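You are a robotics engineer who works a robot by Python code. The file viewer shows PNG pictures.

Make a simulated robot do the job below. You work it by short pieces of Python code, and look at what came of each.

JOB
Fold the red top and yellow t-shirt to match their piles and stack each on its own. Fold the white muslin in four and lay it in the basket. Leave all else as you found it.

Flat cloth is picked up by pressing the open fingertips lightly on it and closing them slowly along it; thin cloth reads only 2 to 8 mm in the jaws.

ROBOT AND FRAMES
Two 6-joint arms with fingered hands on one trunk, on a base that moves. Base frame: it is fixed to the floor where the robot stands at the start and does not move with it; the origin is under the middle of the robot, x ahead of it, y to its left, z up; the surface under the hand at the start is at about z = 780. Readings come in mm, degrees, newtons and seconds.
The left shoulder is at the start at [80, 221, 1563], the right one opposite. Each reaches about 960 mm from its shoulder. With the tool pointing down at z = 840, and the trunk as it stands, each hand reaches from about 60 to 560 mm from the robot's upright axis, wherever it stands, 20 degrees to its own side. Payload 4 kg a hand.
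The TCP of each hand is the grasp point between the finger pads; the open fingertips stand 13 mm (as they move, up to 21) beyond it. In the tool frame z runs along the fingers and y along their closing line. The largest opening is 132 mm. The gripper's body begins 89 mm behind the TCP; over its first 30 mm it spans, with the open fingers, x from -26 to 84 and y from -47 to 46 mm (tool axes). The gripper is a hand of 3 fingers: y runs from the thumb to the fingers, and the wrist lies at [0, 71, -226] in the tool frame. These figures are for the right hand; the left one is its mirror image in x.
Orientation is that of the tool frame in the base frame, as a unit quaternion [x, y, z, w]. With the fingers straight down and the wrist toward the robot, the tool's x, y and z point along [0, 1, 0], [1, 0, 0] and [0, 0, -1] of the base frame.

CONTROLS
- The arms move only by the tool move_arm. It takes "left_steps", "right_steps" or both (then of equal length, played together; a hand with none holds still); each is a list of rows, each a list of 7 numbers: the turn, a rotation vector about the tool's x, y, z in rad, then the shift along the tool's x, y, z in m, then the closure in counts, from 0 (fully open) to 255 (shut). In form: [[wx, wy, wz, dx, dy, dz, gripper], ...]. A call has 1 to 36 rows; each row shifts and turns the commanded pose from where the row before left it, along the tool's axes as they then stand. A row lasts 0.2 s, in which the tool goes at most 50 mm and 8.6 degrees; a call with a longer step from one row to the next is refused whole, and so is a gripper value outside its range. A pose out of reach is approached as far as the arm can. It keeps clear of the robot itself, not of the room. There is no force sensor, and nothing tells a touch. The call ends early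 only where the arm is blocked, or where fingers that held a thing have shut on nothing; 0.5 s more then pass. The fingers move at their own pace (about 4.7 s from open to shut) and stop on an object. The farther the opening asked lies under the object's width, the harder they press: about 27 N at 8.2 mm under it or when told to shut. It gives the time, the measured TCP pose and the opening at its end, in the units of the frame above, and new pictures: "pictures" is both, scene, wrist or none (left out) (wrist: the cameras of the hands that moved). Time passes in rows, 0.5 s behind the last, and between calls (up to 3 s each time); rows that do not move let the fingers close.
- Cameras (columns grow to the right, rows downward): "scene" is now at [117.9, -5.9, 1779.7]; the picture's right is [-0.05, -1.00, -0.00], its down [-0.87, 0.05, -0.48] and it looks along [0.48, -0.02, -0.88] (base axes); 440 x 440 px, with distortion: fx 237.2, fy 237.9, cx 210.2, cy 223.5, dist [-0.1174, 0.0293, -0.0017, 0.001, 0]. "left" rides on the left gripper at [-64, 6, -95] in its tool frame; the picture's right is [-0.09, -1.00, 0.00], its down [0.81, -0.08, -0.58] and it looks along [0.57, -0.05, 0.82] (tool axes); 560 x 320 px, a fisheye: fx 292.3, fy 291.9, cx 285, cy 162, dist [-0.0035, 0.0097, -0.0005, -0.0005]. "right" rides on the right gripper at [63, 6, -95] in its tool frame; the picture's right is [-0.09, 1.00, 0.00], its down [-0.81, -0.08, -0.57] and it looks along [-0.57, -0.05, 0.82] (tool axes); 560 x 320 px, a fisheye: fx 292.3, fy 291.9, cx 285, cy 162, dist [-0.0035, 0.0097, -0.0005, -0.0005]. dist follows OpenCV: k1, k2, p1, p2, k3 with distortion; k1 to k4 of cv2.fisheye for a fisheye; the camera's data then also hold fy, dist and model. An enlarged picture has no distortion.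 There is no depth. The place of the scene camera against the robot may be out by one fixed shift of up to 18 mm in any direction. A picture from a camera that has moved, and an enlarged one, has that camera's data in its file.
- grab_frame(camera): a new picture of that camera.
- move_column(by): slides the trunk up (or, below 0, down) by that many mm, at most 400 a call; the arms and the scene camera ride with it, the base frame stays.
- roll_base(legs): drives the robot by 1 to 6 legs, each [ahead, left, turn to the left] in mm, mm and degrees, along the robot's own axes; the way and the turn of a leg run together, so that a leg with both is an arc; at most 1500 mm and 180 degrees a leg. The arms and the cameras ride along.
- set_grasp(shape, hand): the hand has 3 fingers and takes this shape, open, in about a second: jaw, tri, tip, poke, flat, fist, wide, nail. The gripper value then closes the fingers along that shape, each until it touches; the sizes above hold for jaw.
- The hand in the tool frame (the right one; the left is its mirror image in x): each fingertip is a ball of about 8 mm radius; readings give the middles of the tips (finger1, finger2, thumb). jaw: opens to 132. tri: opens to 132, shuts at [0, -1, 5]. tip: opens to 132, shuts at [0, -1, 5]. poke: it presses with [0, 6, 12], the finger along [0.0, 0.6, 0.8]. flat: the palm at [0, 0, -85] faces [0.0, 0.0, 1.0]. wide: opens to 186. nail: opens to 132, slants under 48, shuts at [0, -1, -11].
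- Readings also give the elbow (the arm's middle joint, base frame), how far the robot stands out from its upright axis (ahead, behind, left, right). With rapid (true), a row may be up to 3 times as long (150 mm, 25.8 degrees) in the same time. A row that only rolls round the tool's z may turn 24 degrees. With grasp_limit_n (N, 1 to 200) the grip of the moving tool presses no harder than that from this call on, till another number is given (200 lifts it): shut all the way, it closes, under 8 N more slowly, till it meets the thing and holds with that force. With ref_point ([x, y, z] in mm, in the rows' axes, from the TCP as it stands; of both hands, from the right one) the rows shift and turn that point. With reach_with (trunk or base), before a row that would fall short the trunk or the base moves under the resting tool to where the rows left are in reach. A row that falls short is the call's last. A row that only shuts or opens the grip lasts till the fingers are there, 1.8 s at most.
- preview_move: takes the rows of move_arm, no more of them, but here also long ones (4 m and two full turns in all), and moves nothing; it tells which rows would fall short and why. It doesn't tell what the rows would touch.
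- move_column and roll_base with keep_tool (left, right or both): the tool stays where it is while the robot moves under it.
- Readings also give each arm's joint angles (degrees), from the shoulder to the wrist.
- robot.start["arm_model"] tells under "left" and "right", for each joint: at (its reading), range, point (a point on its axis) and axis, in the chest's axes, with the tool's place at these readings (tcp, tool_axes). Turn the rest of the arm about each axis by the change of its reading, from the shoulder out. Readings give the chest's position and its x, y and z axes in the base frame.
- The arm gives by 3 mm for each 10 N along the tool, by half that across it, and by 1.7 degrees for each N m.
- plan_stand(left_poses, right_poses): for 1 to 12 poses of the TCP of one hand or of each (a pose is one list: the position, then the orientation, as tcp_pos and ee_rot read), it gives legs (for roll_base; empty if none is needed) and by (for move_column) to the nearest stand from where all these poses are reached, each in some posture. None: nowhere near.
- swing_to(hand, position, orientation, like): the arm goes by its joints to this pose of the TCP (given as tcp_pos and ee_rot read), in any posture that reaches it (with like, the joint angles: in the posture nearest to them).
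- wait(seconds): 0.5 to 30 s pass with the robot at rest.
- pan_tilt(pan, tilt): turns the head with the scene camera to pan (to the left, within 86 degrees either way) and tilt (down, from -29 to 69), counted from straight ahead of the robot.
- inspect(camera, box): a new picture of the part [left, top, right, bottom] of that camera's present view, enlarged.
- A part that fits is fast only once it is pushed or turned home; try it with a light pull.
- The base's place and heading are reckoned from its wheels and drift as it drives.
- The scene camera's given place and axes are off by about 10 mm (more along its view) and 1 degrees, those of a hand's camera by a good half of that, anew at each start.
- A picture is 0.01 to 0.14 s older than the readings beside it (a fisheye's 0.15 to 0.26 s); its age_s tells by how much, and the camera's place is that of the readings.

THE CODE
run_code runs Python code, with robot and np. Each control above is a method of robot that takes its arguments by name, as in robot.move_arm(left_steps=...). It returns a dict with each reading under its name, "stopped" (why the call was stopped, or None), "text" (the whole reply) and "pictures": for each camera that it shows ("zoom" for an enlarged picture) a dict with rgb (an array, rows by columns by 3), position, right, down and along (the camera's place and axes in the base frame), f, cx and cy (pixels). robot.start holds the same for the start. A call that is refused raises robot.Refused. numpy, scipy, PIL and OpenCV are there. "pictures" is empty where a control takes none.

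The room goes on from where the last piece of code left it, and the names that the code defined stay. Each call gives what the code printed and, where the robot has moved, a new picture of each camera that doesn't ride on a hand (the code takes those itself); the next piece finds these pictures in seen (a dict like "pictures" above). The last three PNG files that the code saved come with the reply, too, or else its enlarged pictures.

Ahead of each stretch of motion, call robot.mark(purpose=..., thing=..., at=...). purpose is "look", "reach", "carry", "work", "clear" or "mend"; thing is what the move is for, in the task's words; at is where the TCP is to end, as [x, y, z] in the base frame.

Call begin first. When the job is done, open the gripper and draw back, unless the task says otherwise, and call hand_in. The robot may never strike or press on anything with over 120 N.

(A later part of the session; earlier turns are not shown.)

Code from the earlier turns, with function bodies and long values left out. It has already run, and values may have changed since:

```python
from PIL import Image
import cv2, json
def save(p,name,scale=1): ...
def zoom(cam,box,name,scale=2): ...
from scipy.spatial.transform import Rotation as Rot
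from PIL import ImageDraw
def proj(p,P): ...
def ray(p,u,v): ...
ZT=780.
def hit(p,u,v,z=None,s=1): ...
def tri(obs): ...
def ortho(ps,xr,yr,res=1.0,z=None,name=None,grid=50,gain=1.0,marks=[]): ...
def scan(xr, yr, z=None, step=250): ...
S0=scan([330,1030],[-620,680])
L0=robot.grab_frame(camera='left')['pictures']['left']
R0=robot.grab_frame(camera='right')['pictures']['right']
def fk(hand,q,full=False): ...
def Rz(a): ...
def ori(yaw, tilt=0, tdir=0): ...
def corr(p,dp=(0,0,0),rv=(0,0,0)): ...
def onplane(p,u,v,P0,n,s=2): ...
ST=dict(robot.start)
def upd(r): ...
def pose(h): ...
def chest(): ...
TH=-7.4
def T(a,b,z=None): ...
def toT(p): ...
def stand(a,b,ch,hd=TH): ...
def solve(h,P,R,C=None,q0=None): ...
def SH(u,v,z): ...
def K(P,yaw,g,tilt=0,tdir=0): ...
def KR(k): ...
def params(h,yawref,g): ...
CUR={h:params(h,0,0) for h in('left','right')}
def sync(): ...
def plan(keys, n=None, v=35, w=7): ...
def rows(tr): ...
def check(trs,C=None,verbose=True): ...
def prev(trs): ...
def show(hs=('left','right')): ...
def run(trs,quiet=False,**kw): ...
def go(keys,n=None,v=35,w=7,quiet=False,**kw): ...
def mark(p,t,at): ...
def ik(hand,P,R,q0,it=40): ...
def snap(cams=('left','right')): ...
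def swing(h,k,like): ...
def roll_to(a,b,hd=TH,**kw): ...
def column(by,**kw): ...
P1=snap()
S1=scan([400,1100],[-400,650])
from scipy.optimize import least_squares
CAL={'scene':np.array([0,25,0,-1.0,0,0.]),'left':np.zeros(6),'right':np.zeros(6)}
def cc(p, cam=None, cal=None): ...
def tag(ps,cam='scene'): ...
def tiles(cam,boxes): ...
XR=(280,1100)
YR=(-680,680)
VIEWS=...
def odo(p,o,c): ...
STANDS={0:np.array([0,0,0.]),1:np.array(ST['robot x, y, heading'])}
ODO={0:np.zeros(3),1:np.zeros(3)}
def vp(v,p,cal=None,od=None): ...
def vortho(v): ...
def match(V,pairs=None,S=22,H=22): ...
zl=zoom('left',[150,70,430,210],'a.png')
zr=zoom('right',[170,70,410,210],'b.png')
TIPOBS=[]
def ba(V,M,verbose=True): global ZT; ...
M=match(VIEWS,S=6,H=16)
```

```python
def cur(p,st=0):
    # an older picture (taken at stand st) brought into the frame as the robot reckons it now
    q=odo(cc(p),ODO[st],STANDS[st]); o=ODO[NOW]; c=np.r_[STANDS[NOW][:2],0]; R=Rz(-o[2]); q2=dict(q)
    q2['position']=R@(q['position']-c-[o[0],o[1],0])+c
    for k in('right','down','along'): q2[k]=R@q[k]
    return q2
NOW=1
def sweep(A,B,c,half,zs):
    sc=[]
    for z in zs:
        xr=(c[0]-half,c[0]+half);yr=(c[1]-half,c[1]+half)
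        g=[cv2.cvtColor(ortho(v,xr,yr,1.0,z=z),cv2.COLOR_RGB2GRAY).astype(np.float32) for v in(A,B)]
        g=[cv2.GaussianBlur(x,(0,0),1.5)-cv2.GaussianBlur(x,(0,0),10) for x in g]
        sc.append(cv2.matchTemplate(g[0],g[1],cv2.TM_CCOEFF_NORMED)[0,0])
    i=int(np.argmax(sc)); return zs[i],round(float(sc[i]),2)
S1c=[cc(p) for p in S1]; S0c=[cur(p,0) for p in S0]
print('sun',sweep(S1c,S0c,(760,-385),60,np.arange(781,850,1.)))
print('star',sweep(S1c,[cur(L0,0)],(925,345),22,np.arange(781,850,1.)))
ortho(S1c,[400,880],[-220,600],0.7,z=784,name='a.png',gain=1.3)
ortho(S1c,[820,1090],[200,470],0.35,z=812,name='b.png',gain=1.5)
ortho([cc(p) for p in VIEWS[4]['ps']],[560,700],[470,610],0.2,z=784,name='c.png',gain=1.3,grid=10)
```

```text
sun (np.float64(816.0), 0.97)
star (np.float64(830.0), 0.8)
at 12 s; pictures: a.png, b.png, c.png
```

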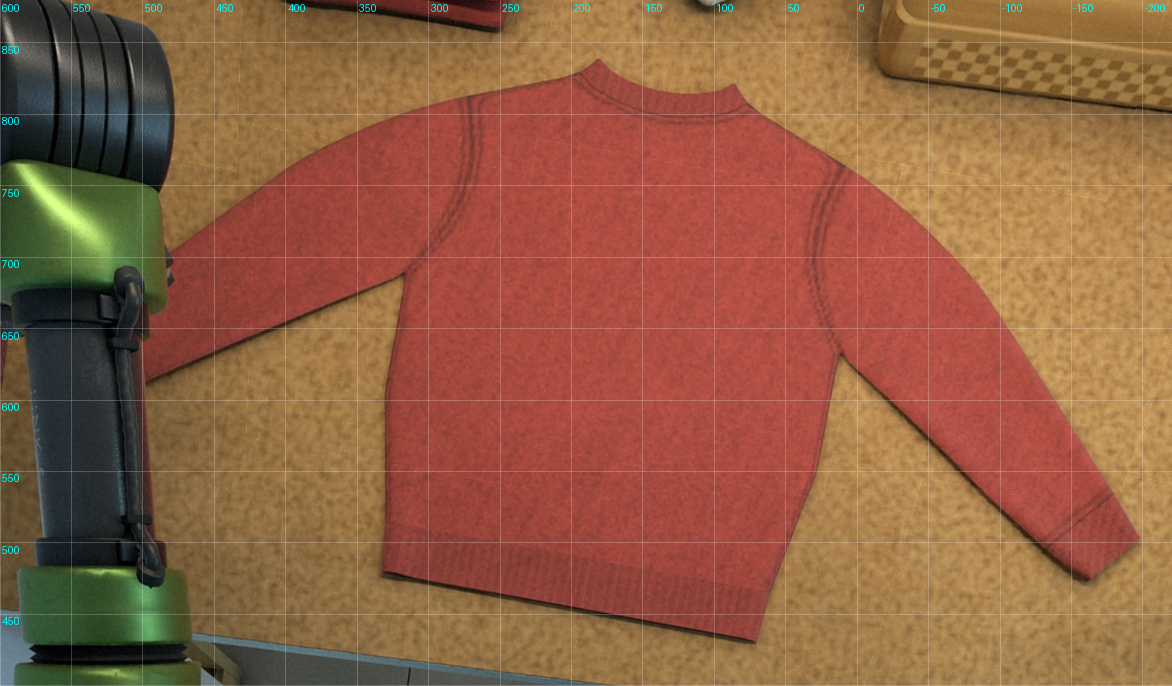

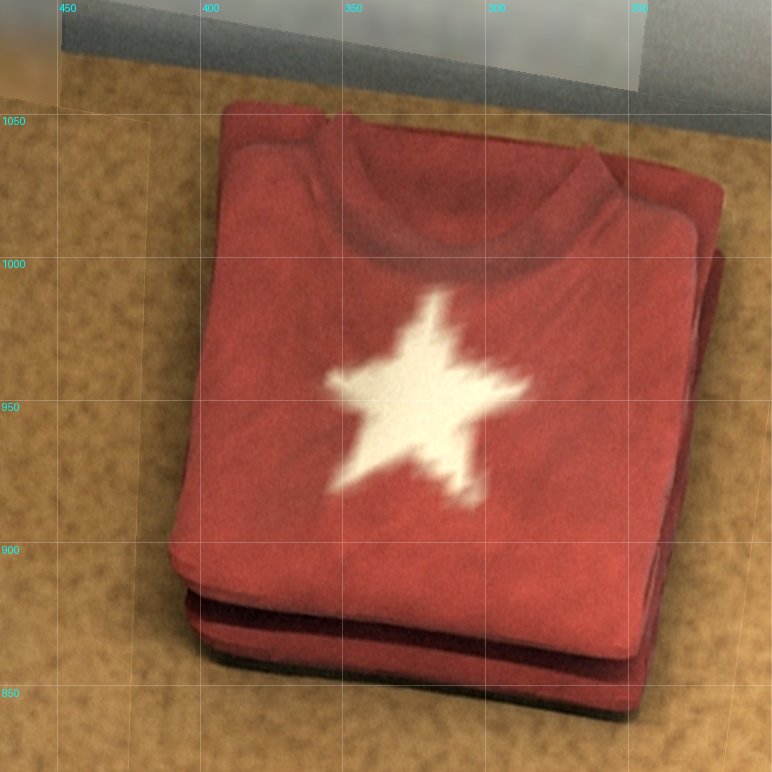

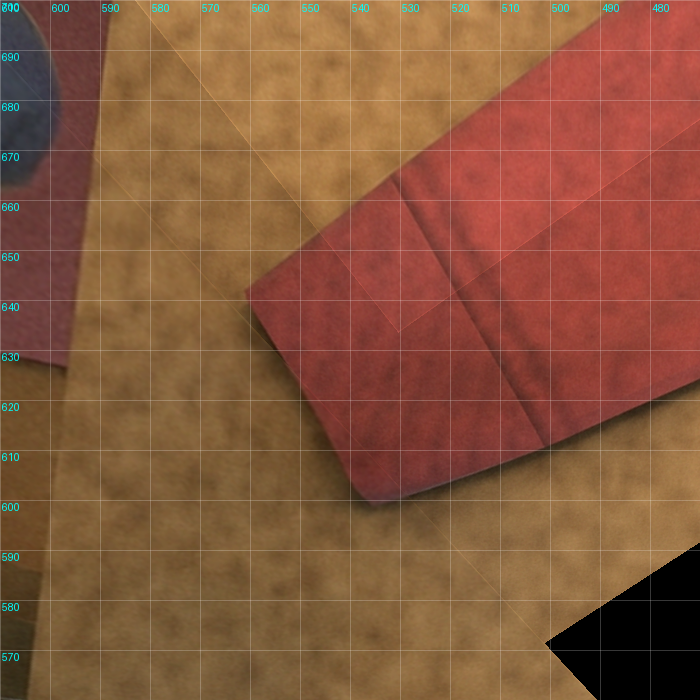

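```python
O=np.array([455,201.5]);UH=np.array([0.984,-0.178]);VH=np.array([0.178,0.984])
def toS(p): d=np.array(p[:2])-O; return np.round([d@UH,d@VH],1)
def hd(a): return np.array([np.cos(np.radians(a)),np.sin(np.radians(a)),0])
G=np.array([620.5,548.5,794.5])+34*hd(-60)
mark('reach','red top',G)
go({'left':[K(G+[0,0,22],-60,165),K(G,-60,165)]},n=[5,4])
p=snap(['left'])['left']; save(p,'a.png',2)
```

```text
left pos [637.9, 519.3, 795.8] cmd [637.5 519.1 794.5 -60.    0.    0.  165. ] w 46.5 tips [[-12.4, 30.5, 5.1], [12.1, 31.2, 4.7], [0.0, -31.8, 4.3]] q [11.9, 8.9, 0.0, 76.7, -36.3, -102.7, -66.7]
base [129.3, 218.4, -7.7] chest [132.2, 218.7, 1450.7] t 14.4
at 14 s; pictures: scene, a.png
```

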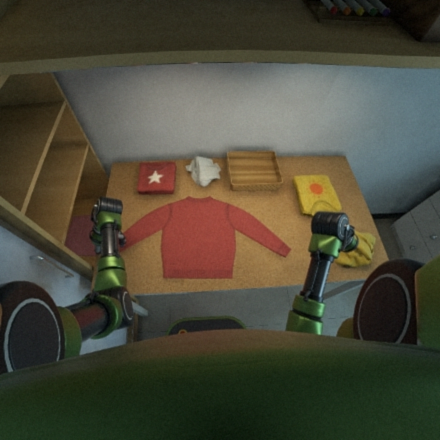

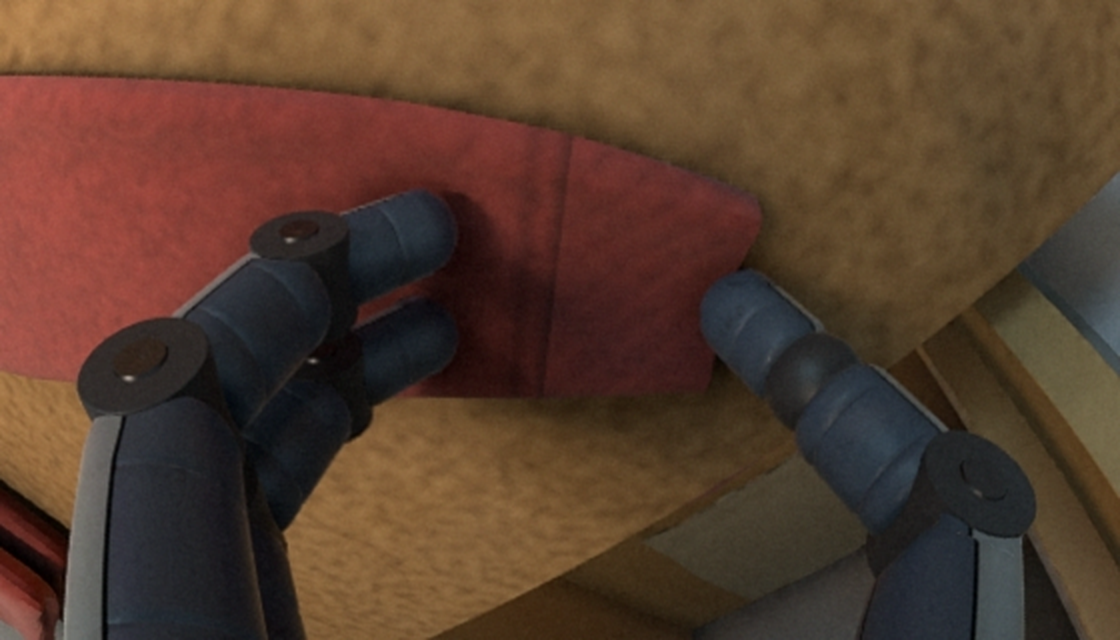

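```python
VIEWS.append(dict(ps=tiles('left',[[100,0,330,160],[300,0,540,200],[150,150,400,320]]),st=1))
M2=match(VIEWS,pairs=lambda i,j:j==6,S=6,H=12)
ba(VIEWS,M+M2*3)
z=zoom('left',[170,80,420,230],'a.png')
# cloth top height from the seam
print(sweep([cc(p) for p in VIEWS[4]['ps']],[cc(p) for p in VIEWS[6]['ps']],(622,515),11,np.arange(775,795,.5)))
print(sweep([cc(p) for p in VIEWS[4]['ps']],[cc(p) for p in VIEWS[6]['ps']],(580,520),14,np.arange(770,795,.5)))
```

```text
1 6 9 [2.1 1. ] [1.3 1. ]
3 6 1 [3. 1.] [0. 0.]
4 6 12 [2.6 0.7] [2.1 0.8]
{'scene': array([ -7.47,  14.6 , -25.42,  -1.3 ,   0.69,  -0.5 ]), 'left': array([-3.06, -1.99,  9.12, -0.57,  0.66, -0.34]), 'right': array([ 2.25, -2.11, 13.06, -0.49, -0.14,  0.54])} ZT 779.3 +- 0.7 {0: array([0., 0., 0.]), 1: array([-4.03, -3.61,  0.22])} rms 0.58 med 0.21
(np.float64(778.5), 0.57)
(np.float64(774.5), 0.93)
at 14 s; pictures: a.png
```

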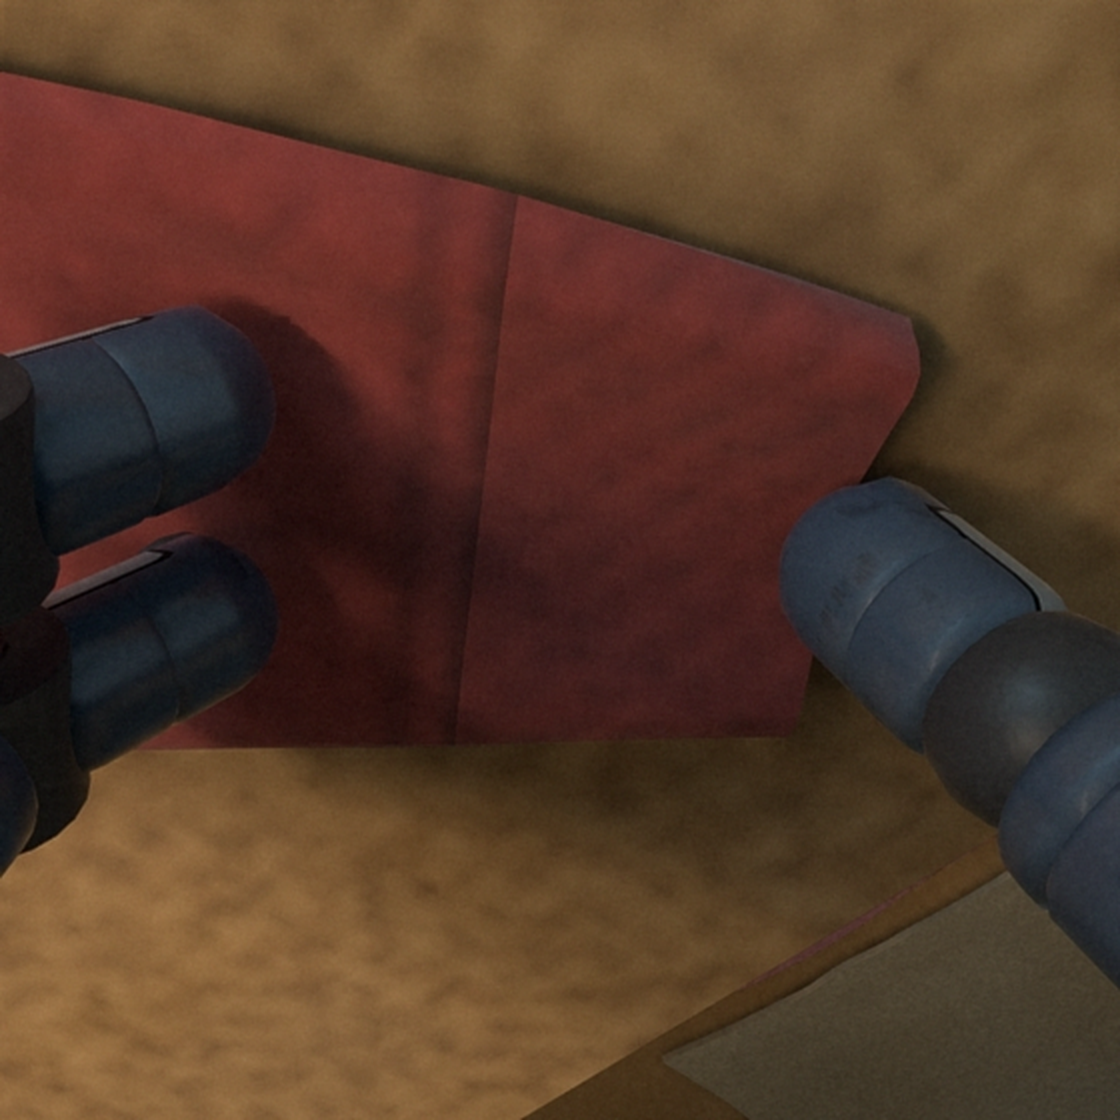

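```python
G[2]=790.5
go({'left':[K(G,-60,165)]},n=[2])
z=zoom('left',[170,80,420,230],'a.png')
```

```text
left pos [638.3, 519.0, 795.4] cmd [637.5 519.1 790.5 -60.    0.    0.  165. ] w 45.6 tips [[-12.6, 29.3, 5.4], [12.4, 30.1, 5.2], [0.0, -31.8, 4.3]] q [12.0, 9.0, 0.0, 76.5, -36.0, -102.3, -66.7]
base [129.2, 218.4, -7.7] chest [130.8, 218.1, 1450.7] t 15.3
at 15 s; pictures: scene, a.png
```

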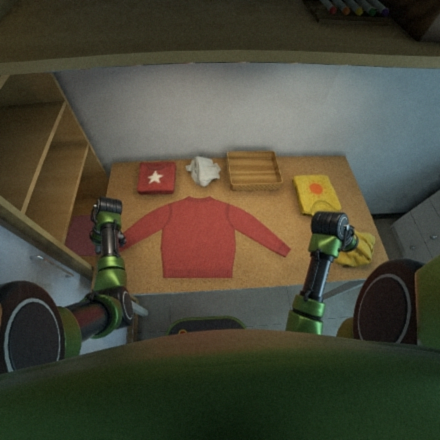

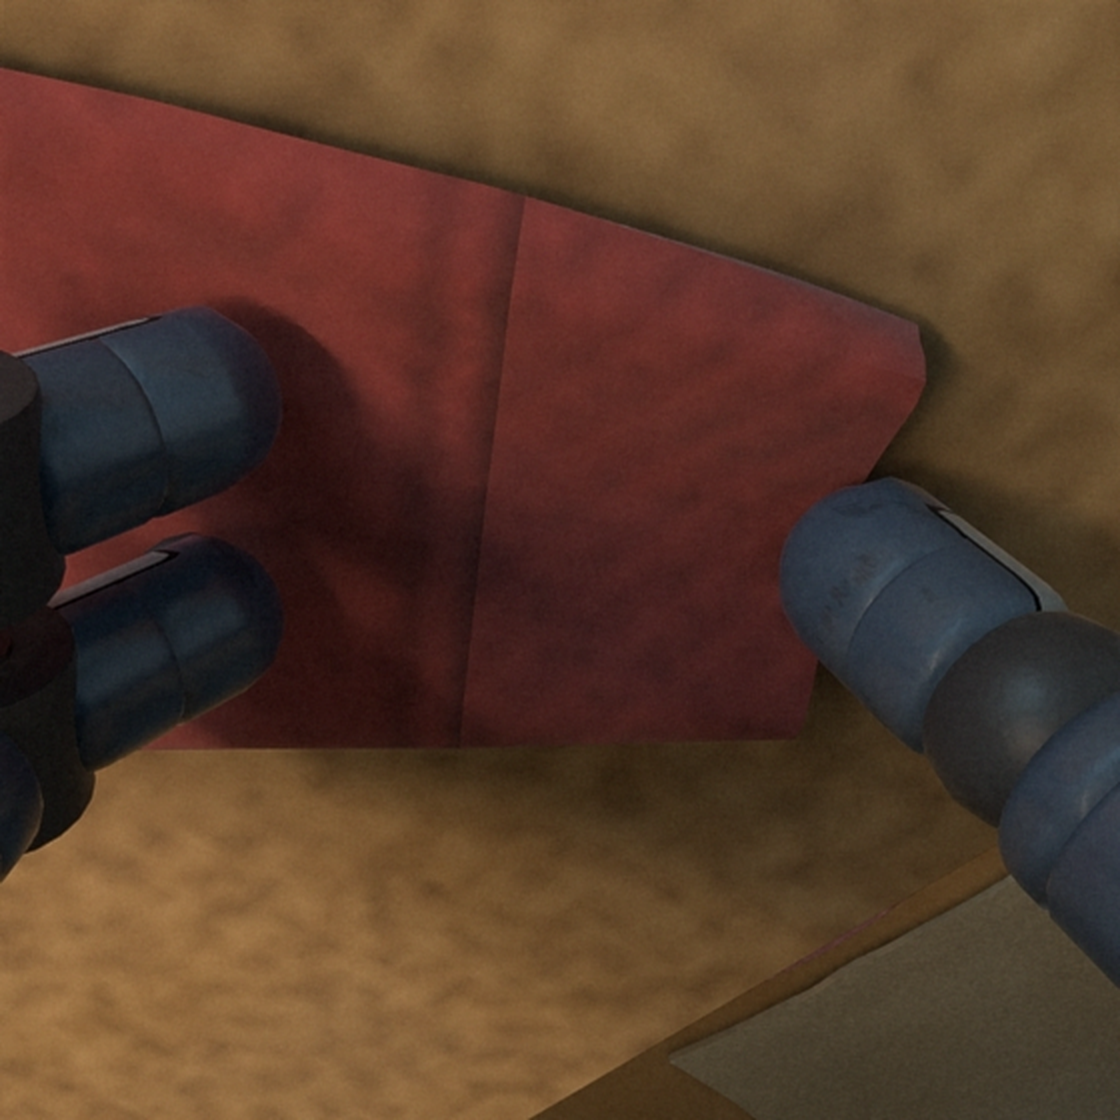

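```python
VIEWS.pop(); ba(VIEWS,M); ZT=780.5
mark('reach','red top',G+23*hd(-60))
G[2]=793
G2=G+22*hd(-60)
go({'left':[K(G+1.5*hd(-60),-60,171),K(G2,-60,255),K(G2,-60,255)]},n=[1,12,2])
z=zoom('left',[170,80,420,230],'a.png')
```

```text
{'scene': array([ -6.6 ,  17.84, -27.4 ,  -1.13,   0.7 ,  -0.49]), 'left': array([-3.18, -0.82,  5.98, -0.46,  0.78, -0.34]), 'right': array([ 1.61, -1.72, 11.42, -0.69, -0.24,  0.57])} ZT 781.1 +- 0.8 {0: array([0., 0., 0.]), 1: array([-3.5 , -3.87,  0.22])} rms 0.41 med 0.15
left pos [648.7, 500.8, 792.9] cmd [648.5 500.  793.  -60.    0.    0.  255. ] w 11.0 tips [[-12.0, 7.1, 2.2], [12.0, 6.7, 2.2], [0.3, -6.0, -1.0]] q [9.3, 10.6, 0.0, 74.0, -35.5, -103.5, -64.0]
base [129.3, 218.4, -7.7] chest [132.5, 219.0, 1450.6] t 18.6
at 19 s; pictures: scene, a.png
```

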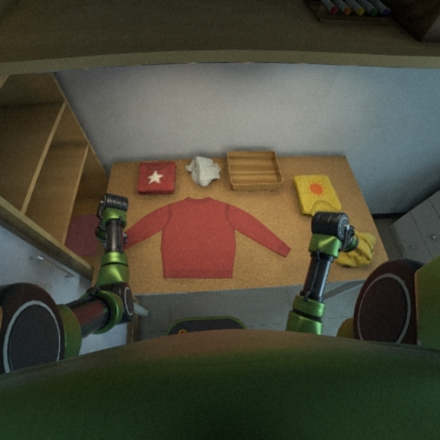

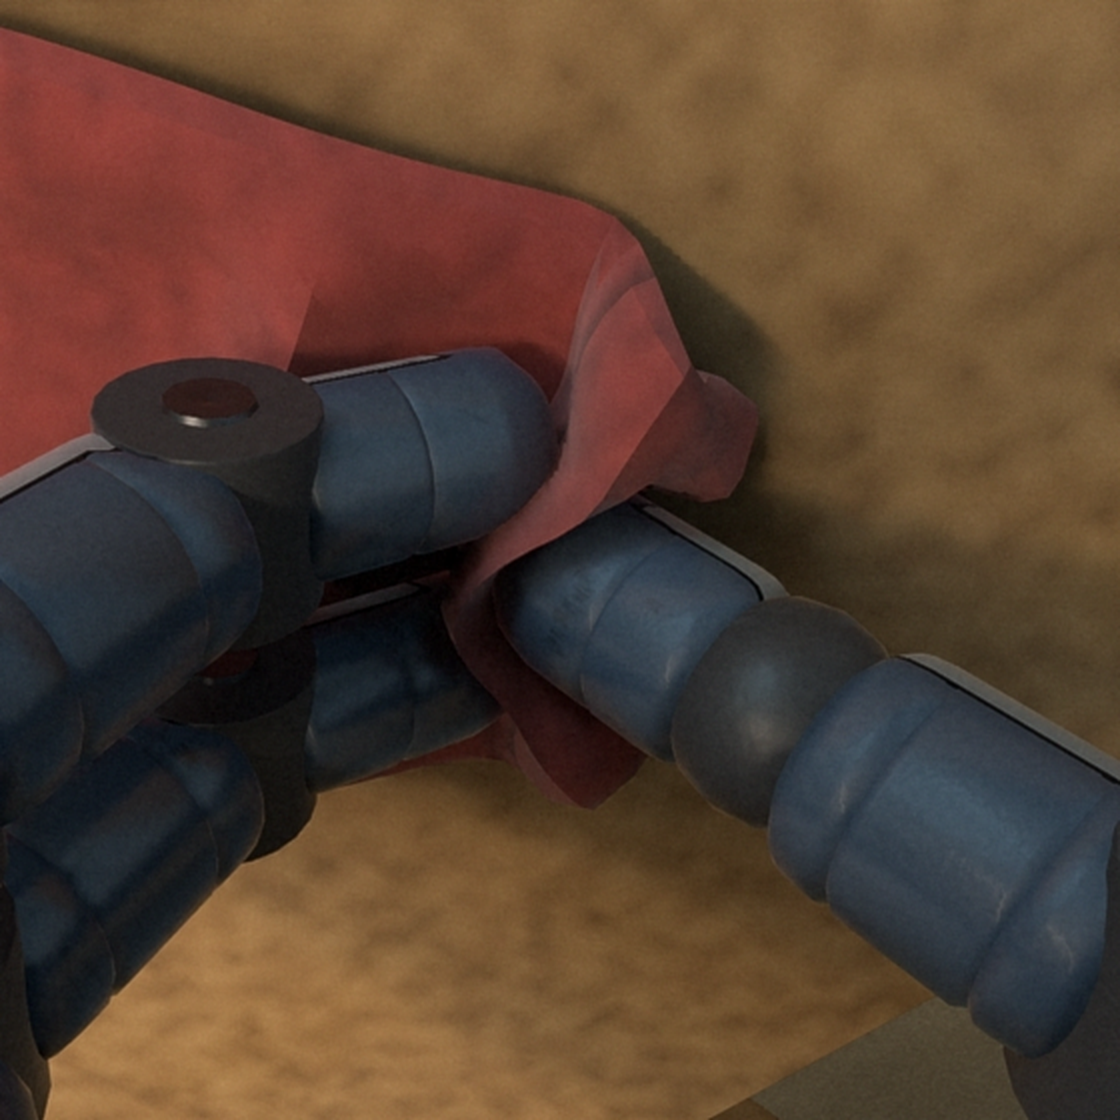

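```python
def look(xr,yr,res=0.8,z=None,name='a.png',gain=1.3,step=250,marks=[]):
    global SL
    SL=[cc(p) for p in tag(scan(xr,yr,z,step))]; ortho(SL,xr,yr,res,z=z or ZT+3,name=name,gain=gain,marks=marks); return SL
def hand(h,name,box=None,s=2):
    p=robot.grab_frame(camera=h)['pictures'][h] if box is None else robot.inspect(camera=h,box=box)['pictures']['zoom']
    p['cam']=h; save(p,name,s); return cc(p)
keys=[K(SH(140,305,830),-63,255,4,5),K(SH(138,200,935),-80,255,16,-10),K(SH(133,80,990),-98,255,21,-25),K(SH(131,-60,925),-115,255,15,-25),K(SH(131,-150,850),-125,255,8,-10)]
trs=plan({'left':keys},v=26,w=6); print(check(trs)); 
if check(trs,verbose=False):
    mark('work','red top',keys[-1]); run(trs)
    look([400,900],[-220,600]); hand('left','b.png'); hand('right','c.png')
```

```text
left 25 rows; min [ -53.   -2.   67.  -45. -114.  -74.] max [   9.   22.  121.  -35. -101.  -64.] maxstep 7.0 bad []
True
left pos [558.8, 30.0, 849.8] cmd [ 557.2   30.6  850.  -125.     7.9   -1.4  255. ] w 10.8 tips [[-12.0, 7.1, 2.2], [12.0, 6.7, 2.2], [0.0, -5.1, -0.5]] q [-53.4, 21.1, 0.0, 67.7, -42.2, -101.7, -65.2]
base [129.3, 218.4, -7.7] chest [132.3, 217.4, 1450.6] t 25.0
at 25 s; pictures: scene, a.png, b.png, c.png
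```

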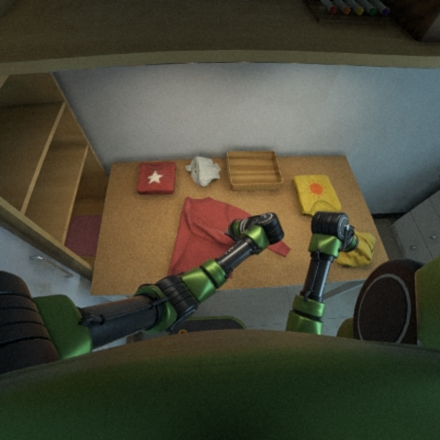

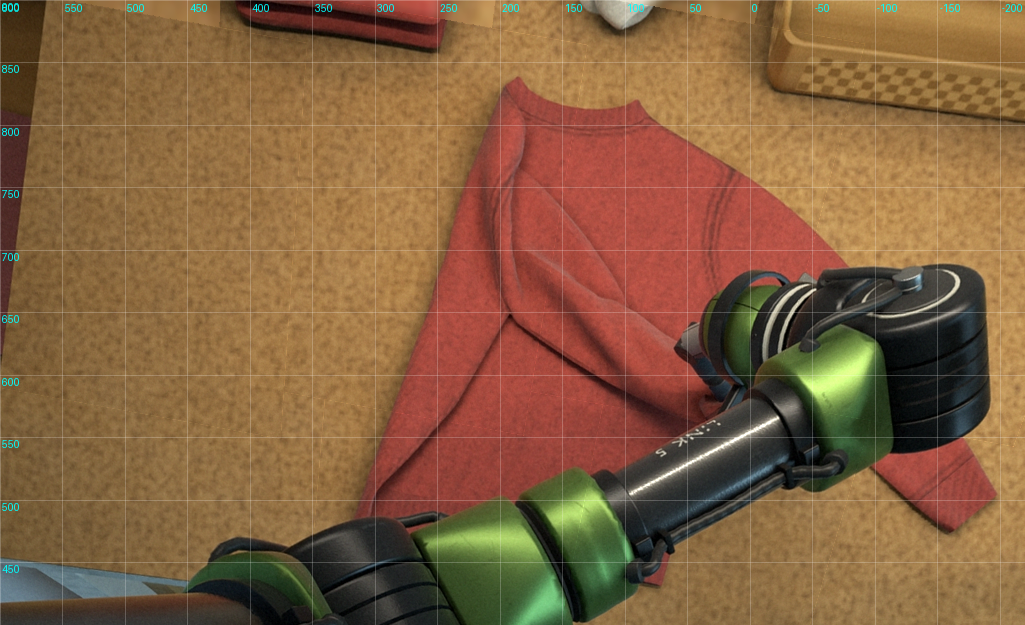

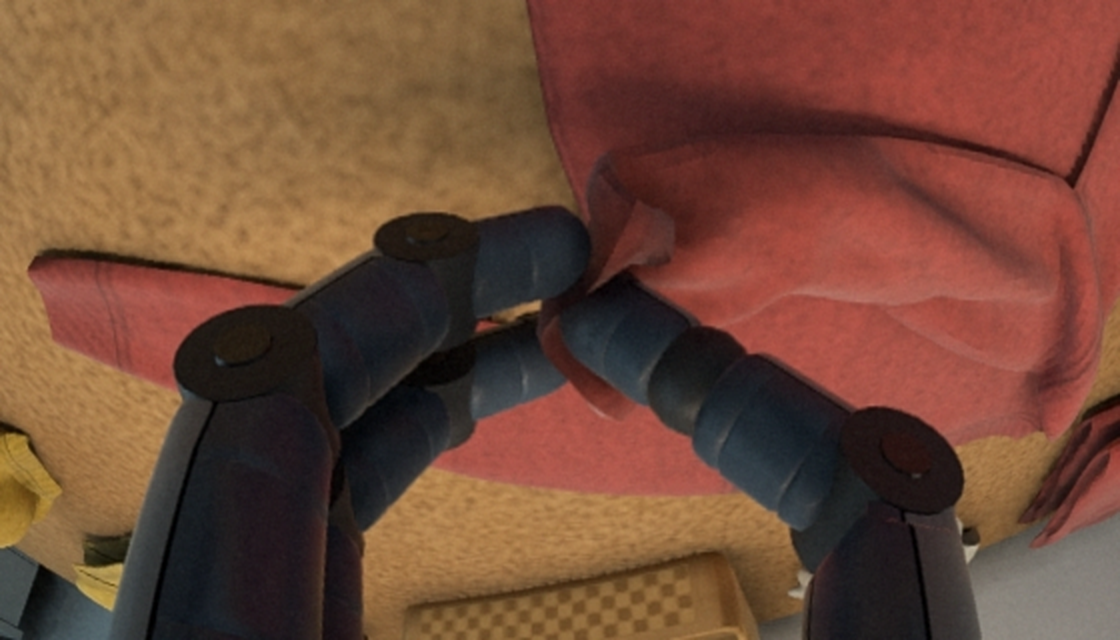

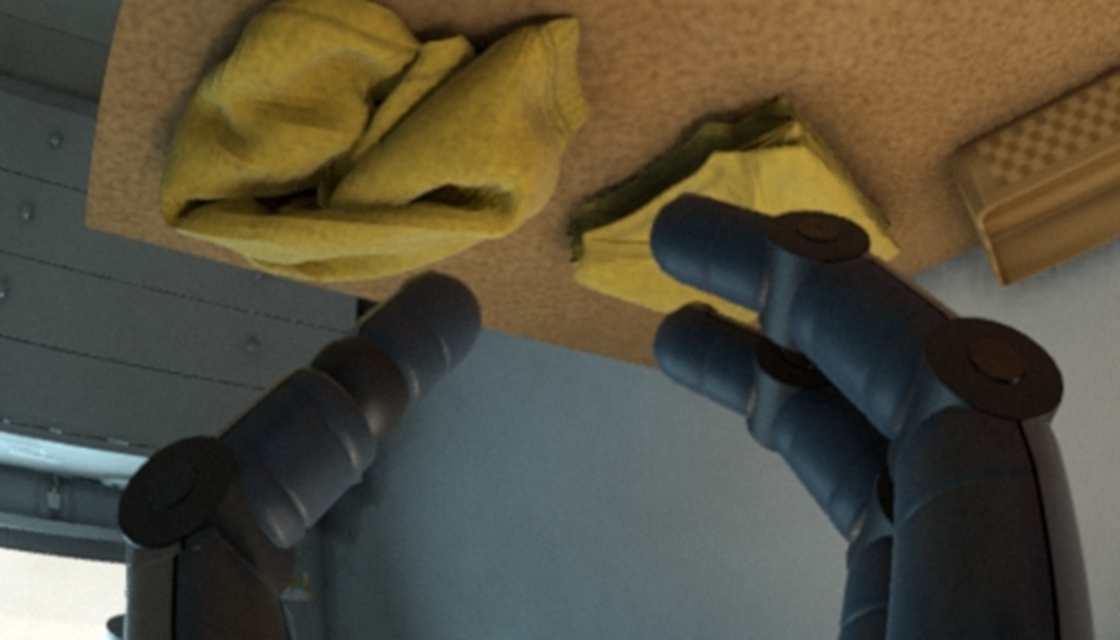

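```python
def lookS(ur,vr,res=0.5,z=None,name='a.png',gain=1.4,step=180,ps=None):
    # map in the frame O,UH,VH
    global SL
    z=z or ZT+6
    cs=np.array([SH(u,v,z) for u in ur for v in vr])
    if ps is None:
        SL=[cc(p) for p in tag(scan((cs[:,0].min(),cs[:,0].max()),(cs[:,1].min(),cs[:,1].max()),z,step))]; ps=SL
    Rm=np.array([np.r_[UH,0],np.r_[VH,0],[0,0,1]]); qs=[]
    for p in ps:
        q=dict(p); q['position']=Rm@(p['position']-np.r_[O,0])
        for k in('right','down','along'): q[k]=Rm@p[k]
        qs.append(q)
    ortho(qs,ur,vr,res,z=z,name=name,gain=gain,grid=50)
lookS([-30,410],[-200,200],0.45,z=790)
hand('left','b.png',[400,30,560,230])
```

```text
at 25 s; pictures: a.png, b.png
```

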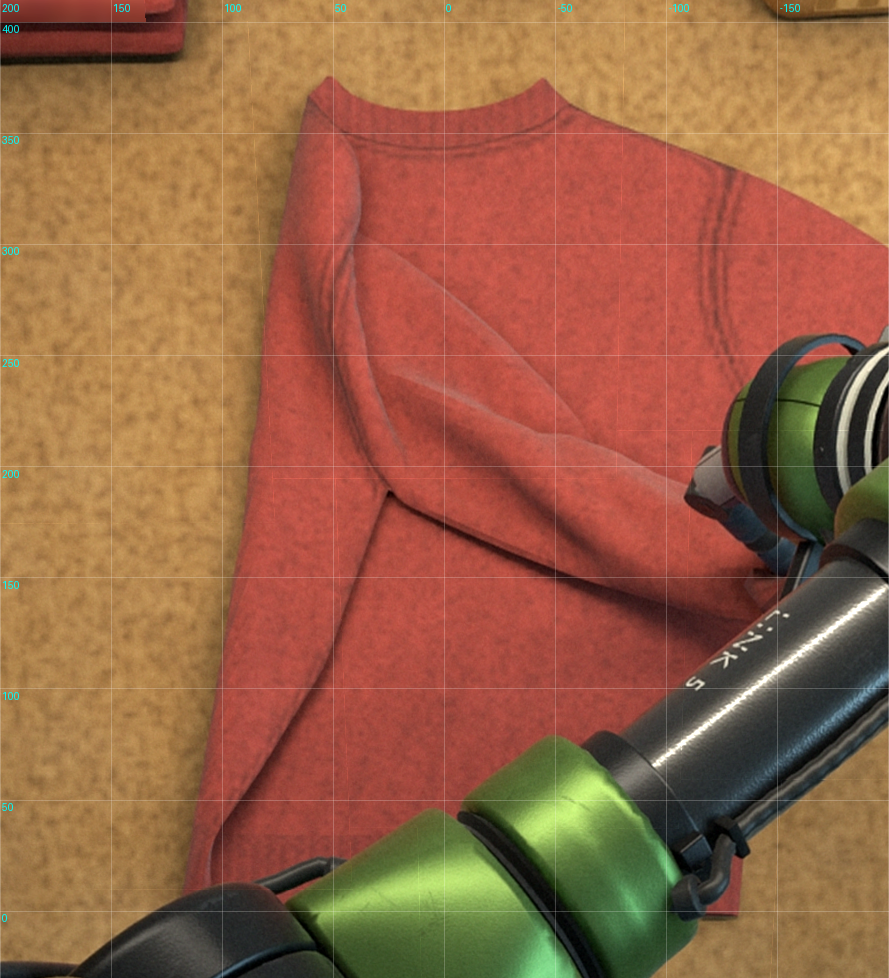

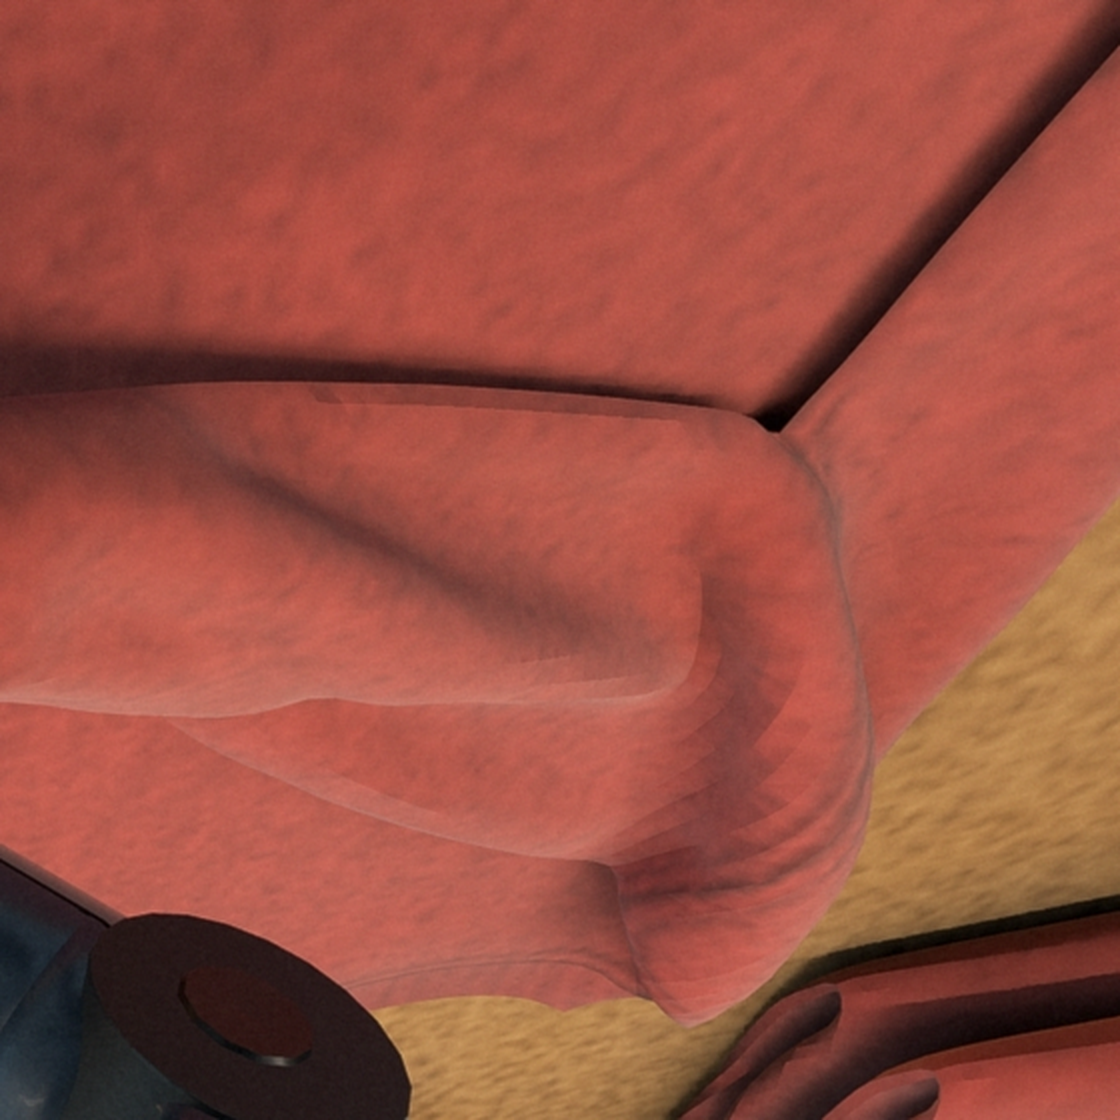

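```python
keys=[K(SH(68,-118,822),-138,255,4,-20),K(SH(66,-85,850),-115,255,12,-45),K(SH(63,-45,866),-85,255,22,-50),K(SH(60,-5,838),-60,255,27,-48),K(SH(57,18,810),-50,255,28,-47)]
trs=plan({'left':keys},v=20,w=6.5); print(check(trs)); 
if check(trs,verbose=False):
    mark('work','red top',keys[-1]); run(trs)
    lookS([-30,410],[-200,200],0.5,z=790); hand('left','b.png')
```

```text
left 19 rows; min [ -56.  -11.   67.  -42. -112.  -75.] max [-30.  22. 105.  -4. -97. -12.] maxstep 6.0 bad []
True
left pos [515.4, 210.0, 809.9] cmd [514.3 209.1 810.  -50.   19.1 -20.5 255. ] w 8.7 tips [[-11.9, 5.7, 2.7], [12.8, 7.0, 2.7], [0.2, -4.4, -0.1]] q [-29.9, -11.2, 0.0, 102.1, -3.8, -102.4, -12.4]
base [129.3, 218.4, -7.7] chest [131.9, 218.4, 1450.6] t 30.0
at 31 s; pictures: scene, a.png, b.png
```

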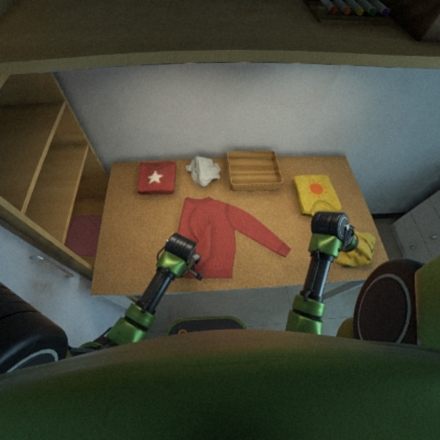

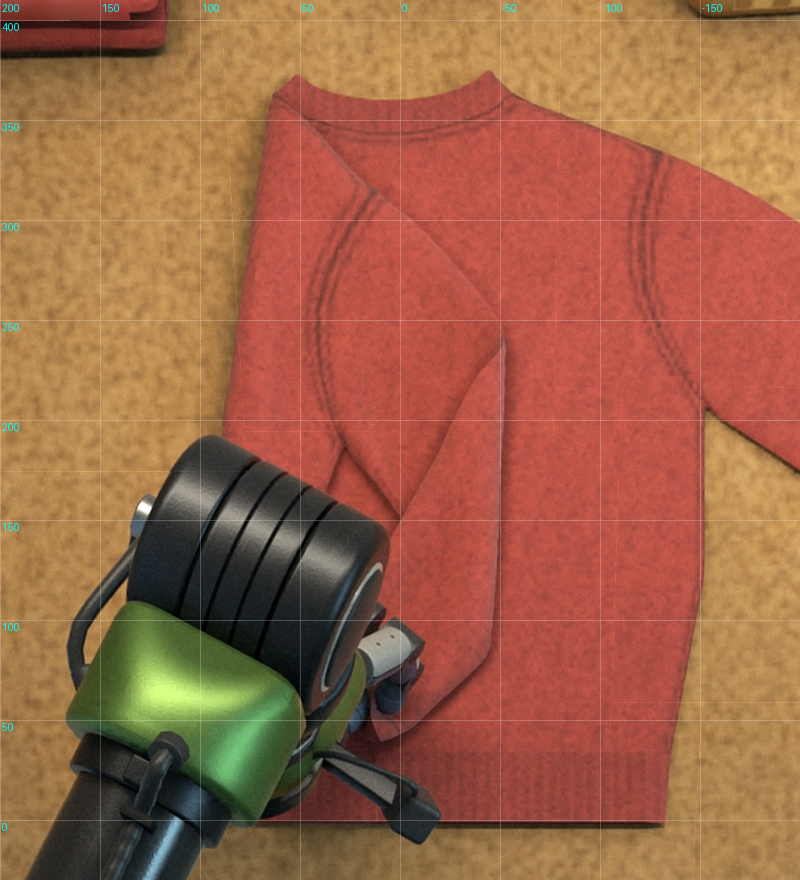

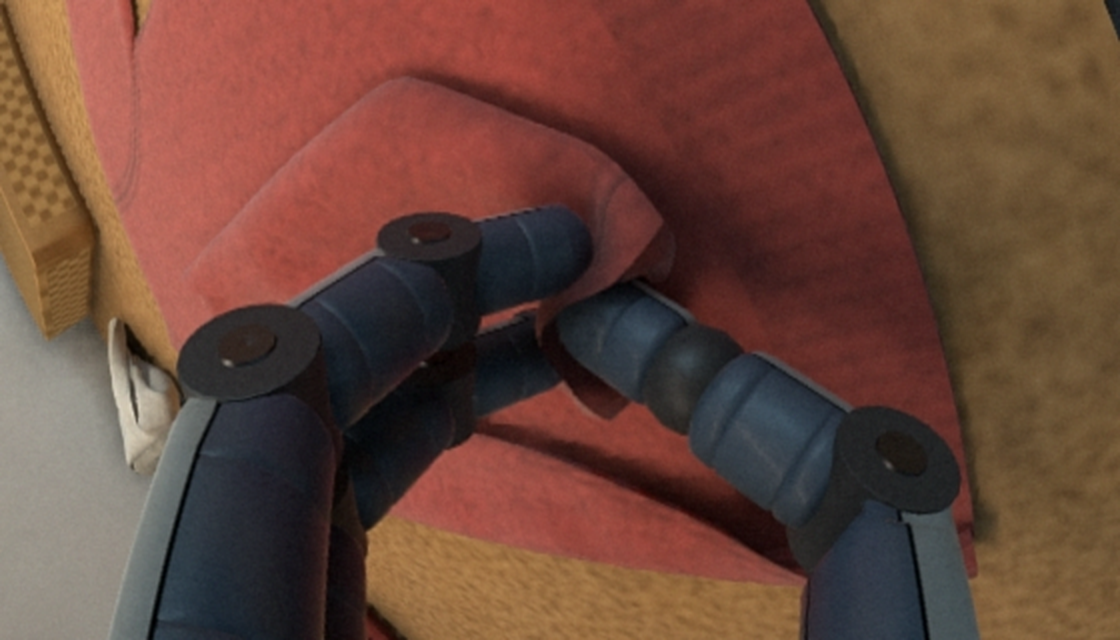

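```python
r=robot.grab_frame(camera='left'); print({k:v for k,v in r.items() if k not in('pictures',)})
show()
hand('left','a.png',[300,120,560,320])
```

```text
{'stopped': None, 'text': 'taken', 'taken': ''}
left pos [515.4, 210.0, 809.9] cmd [514.3 209.1 810.  -50.   19.1 -20.5 255. ] w 8.7 tips [[-11.9, 5.7, 2.7], [12.8, 7.0, 2.7], [0.2, -4.4, -0.1]] q [-29.9, -11.2, 0.0, 102.1, -3.8, -102.4, -12.4]
right pos [464.4, -279.7, 957.9] cmd [ 463.8 -279.7  958.1   41.1   23.4  -21.8  195. ] w 32.5 tips [[12.3, 23.9, 5.4], [-11.8, 23.5, 5.4], [0.1, -25.1, 4.5]] q [21.7, -13.4, 0.0, 122.6, -44.8, -92.7, -67.9]
base [129.3, 218.4, -7.7] chest [131.9, 218.4, 1450.6] t 30.0
at 31 s; pictures: a.png
```

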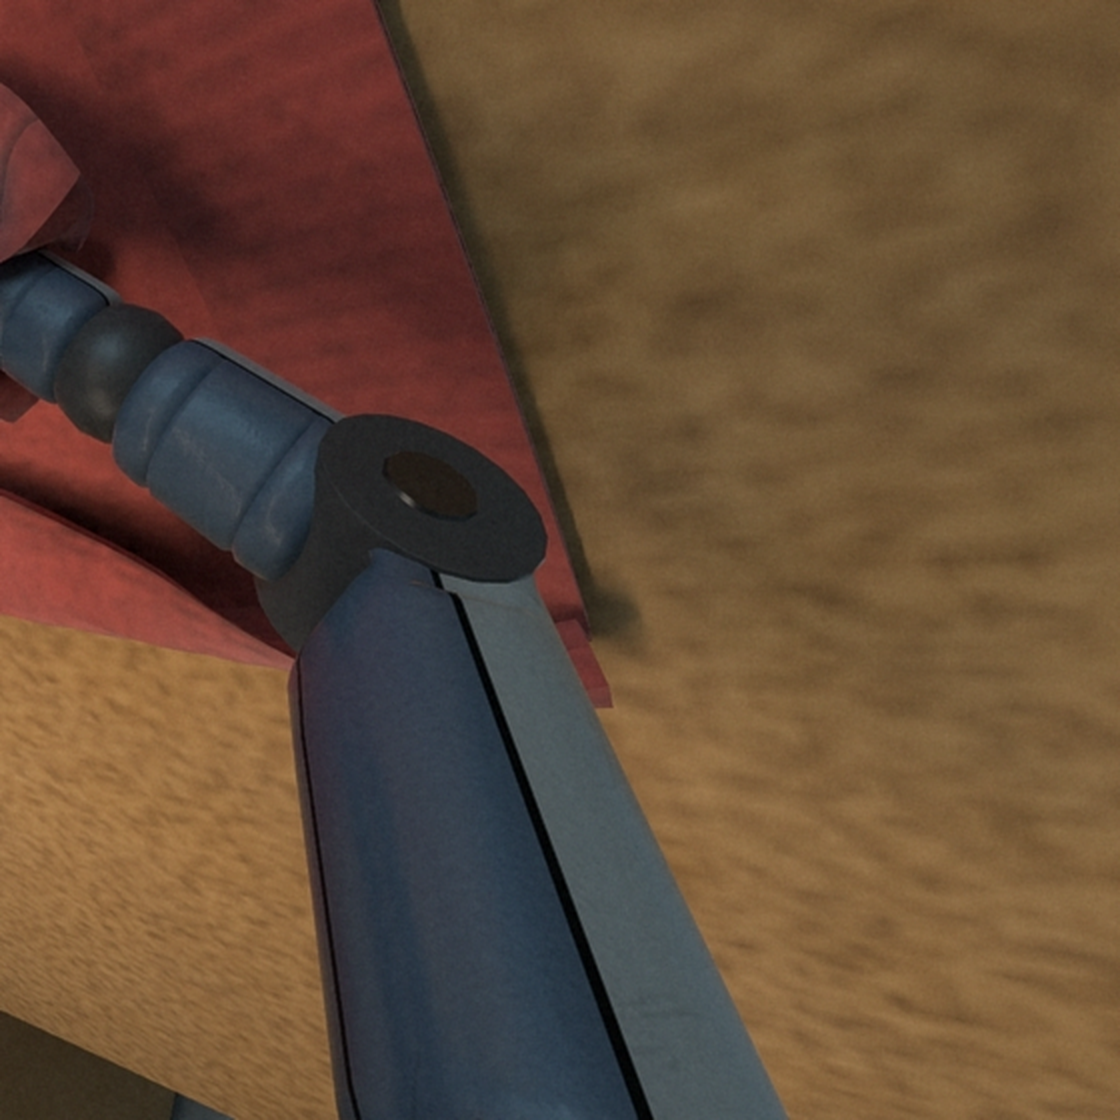

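```python
k0=CUR['left']; d2=hd(130)
keys=[K(k0[:3]+6*d2+[0,0,3],-50,212,28,-47),K(k0[:3]+36*d2+[0,0,20],-55,190,25,-47),K(SH(18,115,845),-100,172,6,-30)]
trs=plan({'left':keys},n=[5,3,7]); print(check(trs))
mark('clear','red top',keys[-1]); run(trs)
lookS([-30,410],[-200,200],0.5,z=790); pl=hand('left','b.png'); lookS([-50,150],[-30,170],0.25,z=790,name='c.png',ps=[pl])
```

```text
left 16 rows; min [ -30.  -15.  101.  -37. -111.  -67.] max [ -30.  -11.  110.   -4. -102.  -12.] maxstep 8.0 bad []
True
left pos [494.8, 311.3, 844.4] cmd [ 493.2  311.5  845.  -100.     5.2   -3.   172. ] w 41.8 tips [[-12.2, 28.9, 5.1], [11.5, 28.5, 4.2], [-1.0, -29.8, 4.2]] q [-30.4, -15.2, 0.0, 110.3, -37.4, -107.1, -67.3]
base [129.3, 218.4, -7.7] chest [131.8, 218.7, 1450.6] t 35.4
at 35 s; pictures: scene, a.png, b.png, c.png
```

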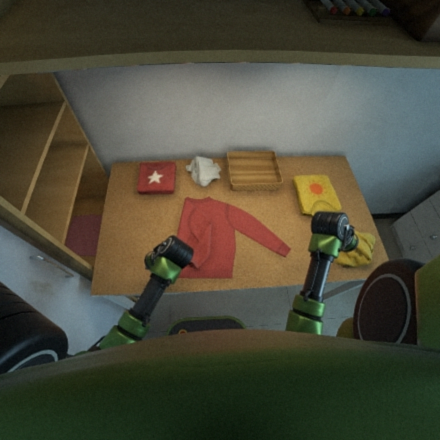

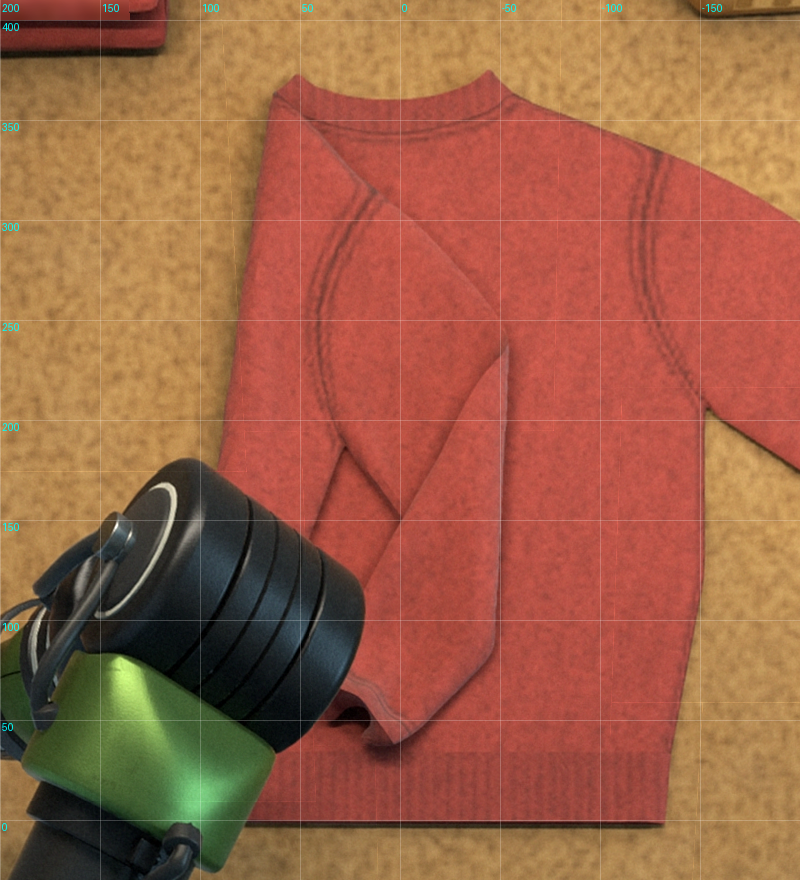

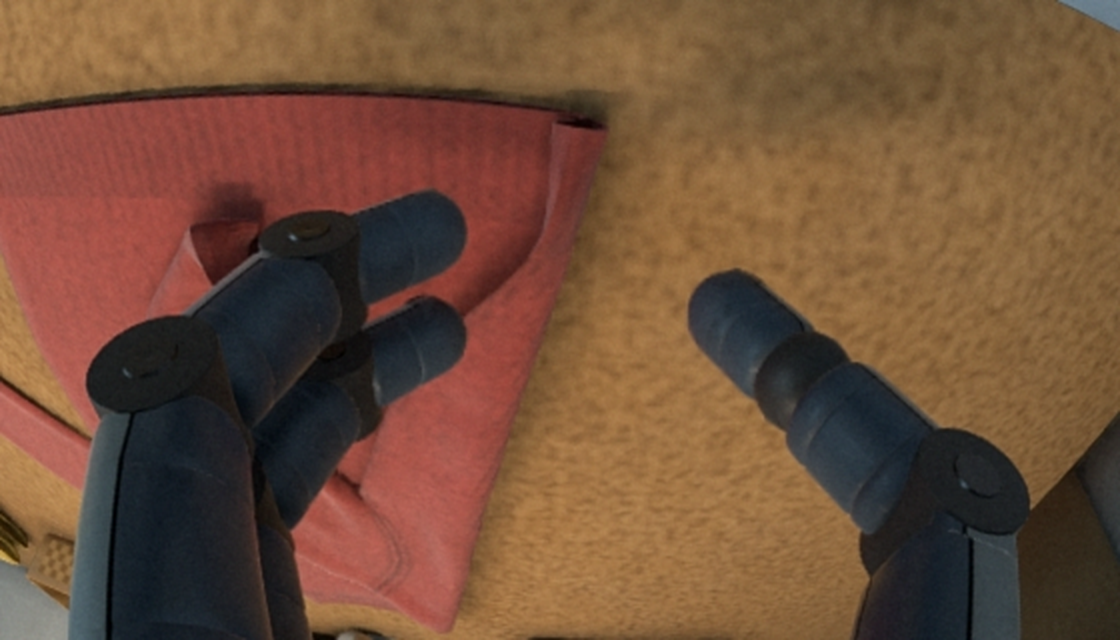

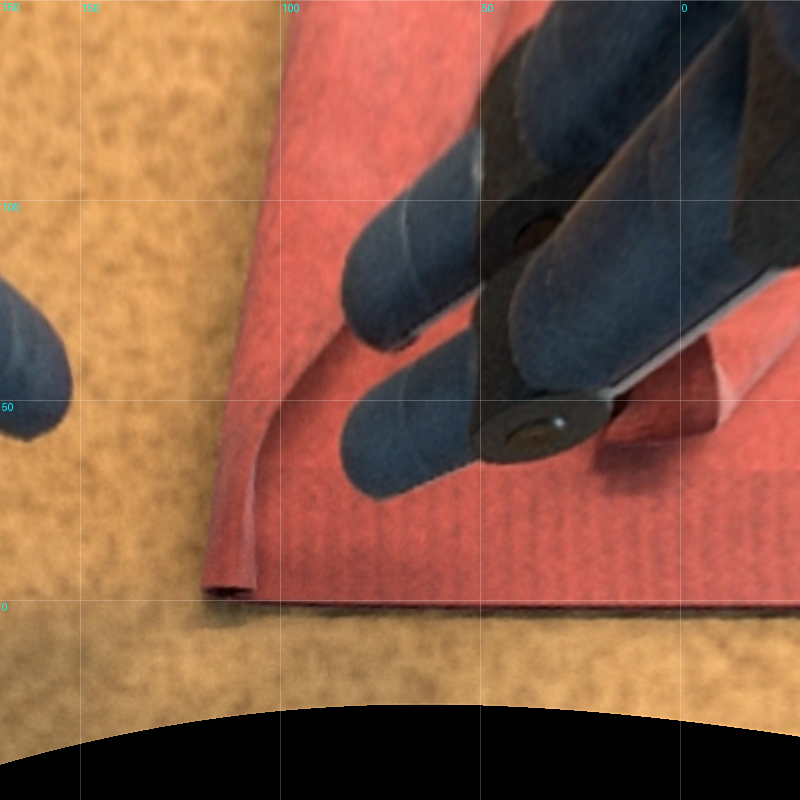

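```python
def gap(g): return 132*(255-g)/255
def pinch(specs,close_n=11,pre=None,**kw):
    # specs {hand:(final TCP xyz, yaw, g0, side)}; side +1: fingers stay put, -1: thumb stays put, 0: both move
    k1={};
    for h,(P,yaw,g0,side) in specs.items():
        P=np.array(P,float); S=P-side*(gap(g0)/2-1)*hd(yaw)
        k1[h]=[K(S+[0,0,16],yaw,g0),K(S,yaw,g0),K(P,yaw,255),K(P,yaw,255)]
    return go(k1,n=[pre,3,close_n,2],**kw)
P=SH(24,104,793.5)
mark('reach','red top',P)
pinch({'left':(P,-100,172,1)},pre=3)
hand('left','a.png',[170,60,420,230])
```

```text
left pos [498.3, 298.0, 795.4] cmd [ 497.1  299.6  793.5 -100.     0.     0.   255. ] w 0.0 tips [[-12.0, 7.2, 5.4], [12.1, 5.9, 4.7], [0.3, -4.8, 4.0]] q [-31.1, -9.4, 0.0, 96.8, -35.9, -106.0, -65.6]
base [129.3, 218.4, -7.7] chest [131.1, 218.0, 1450.6] t 39.9
at 40 s; pictures: scene, a.png
```

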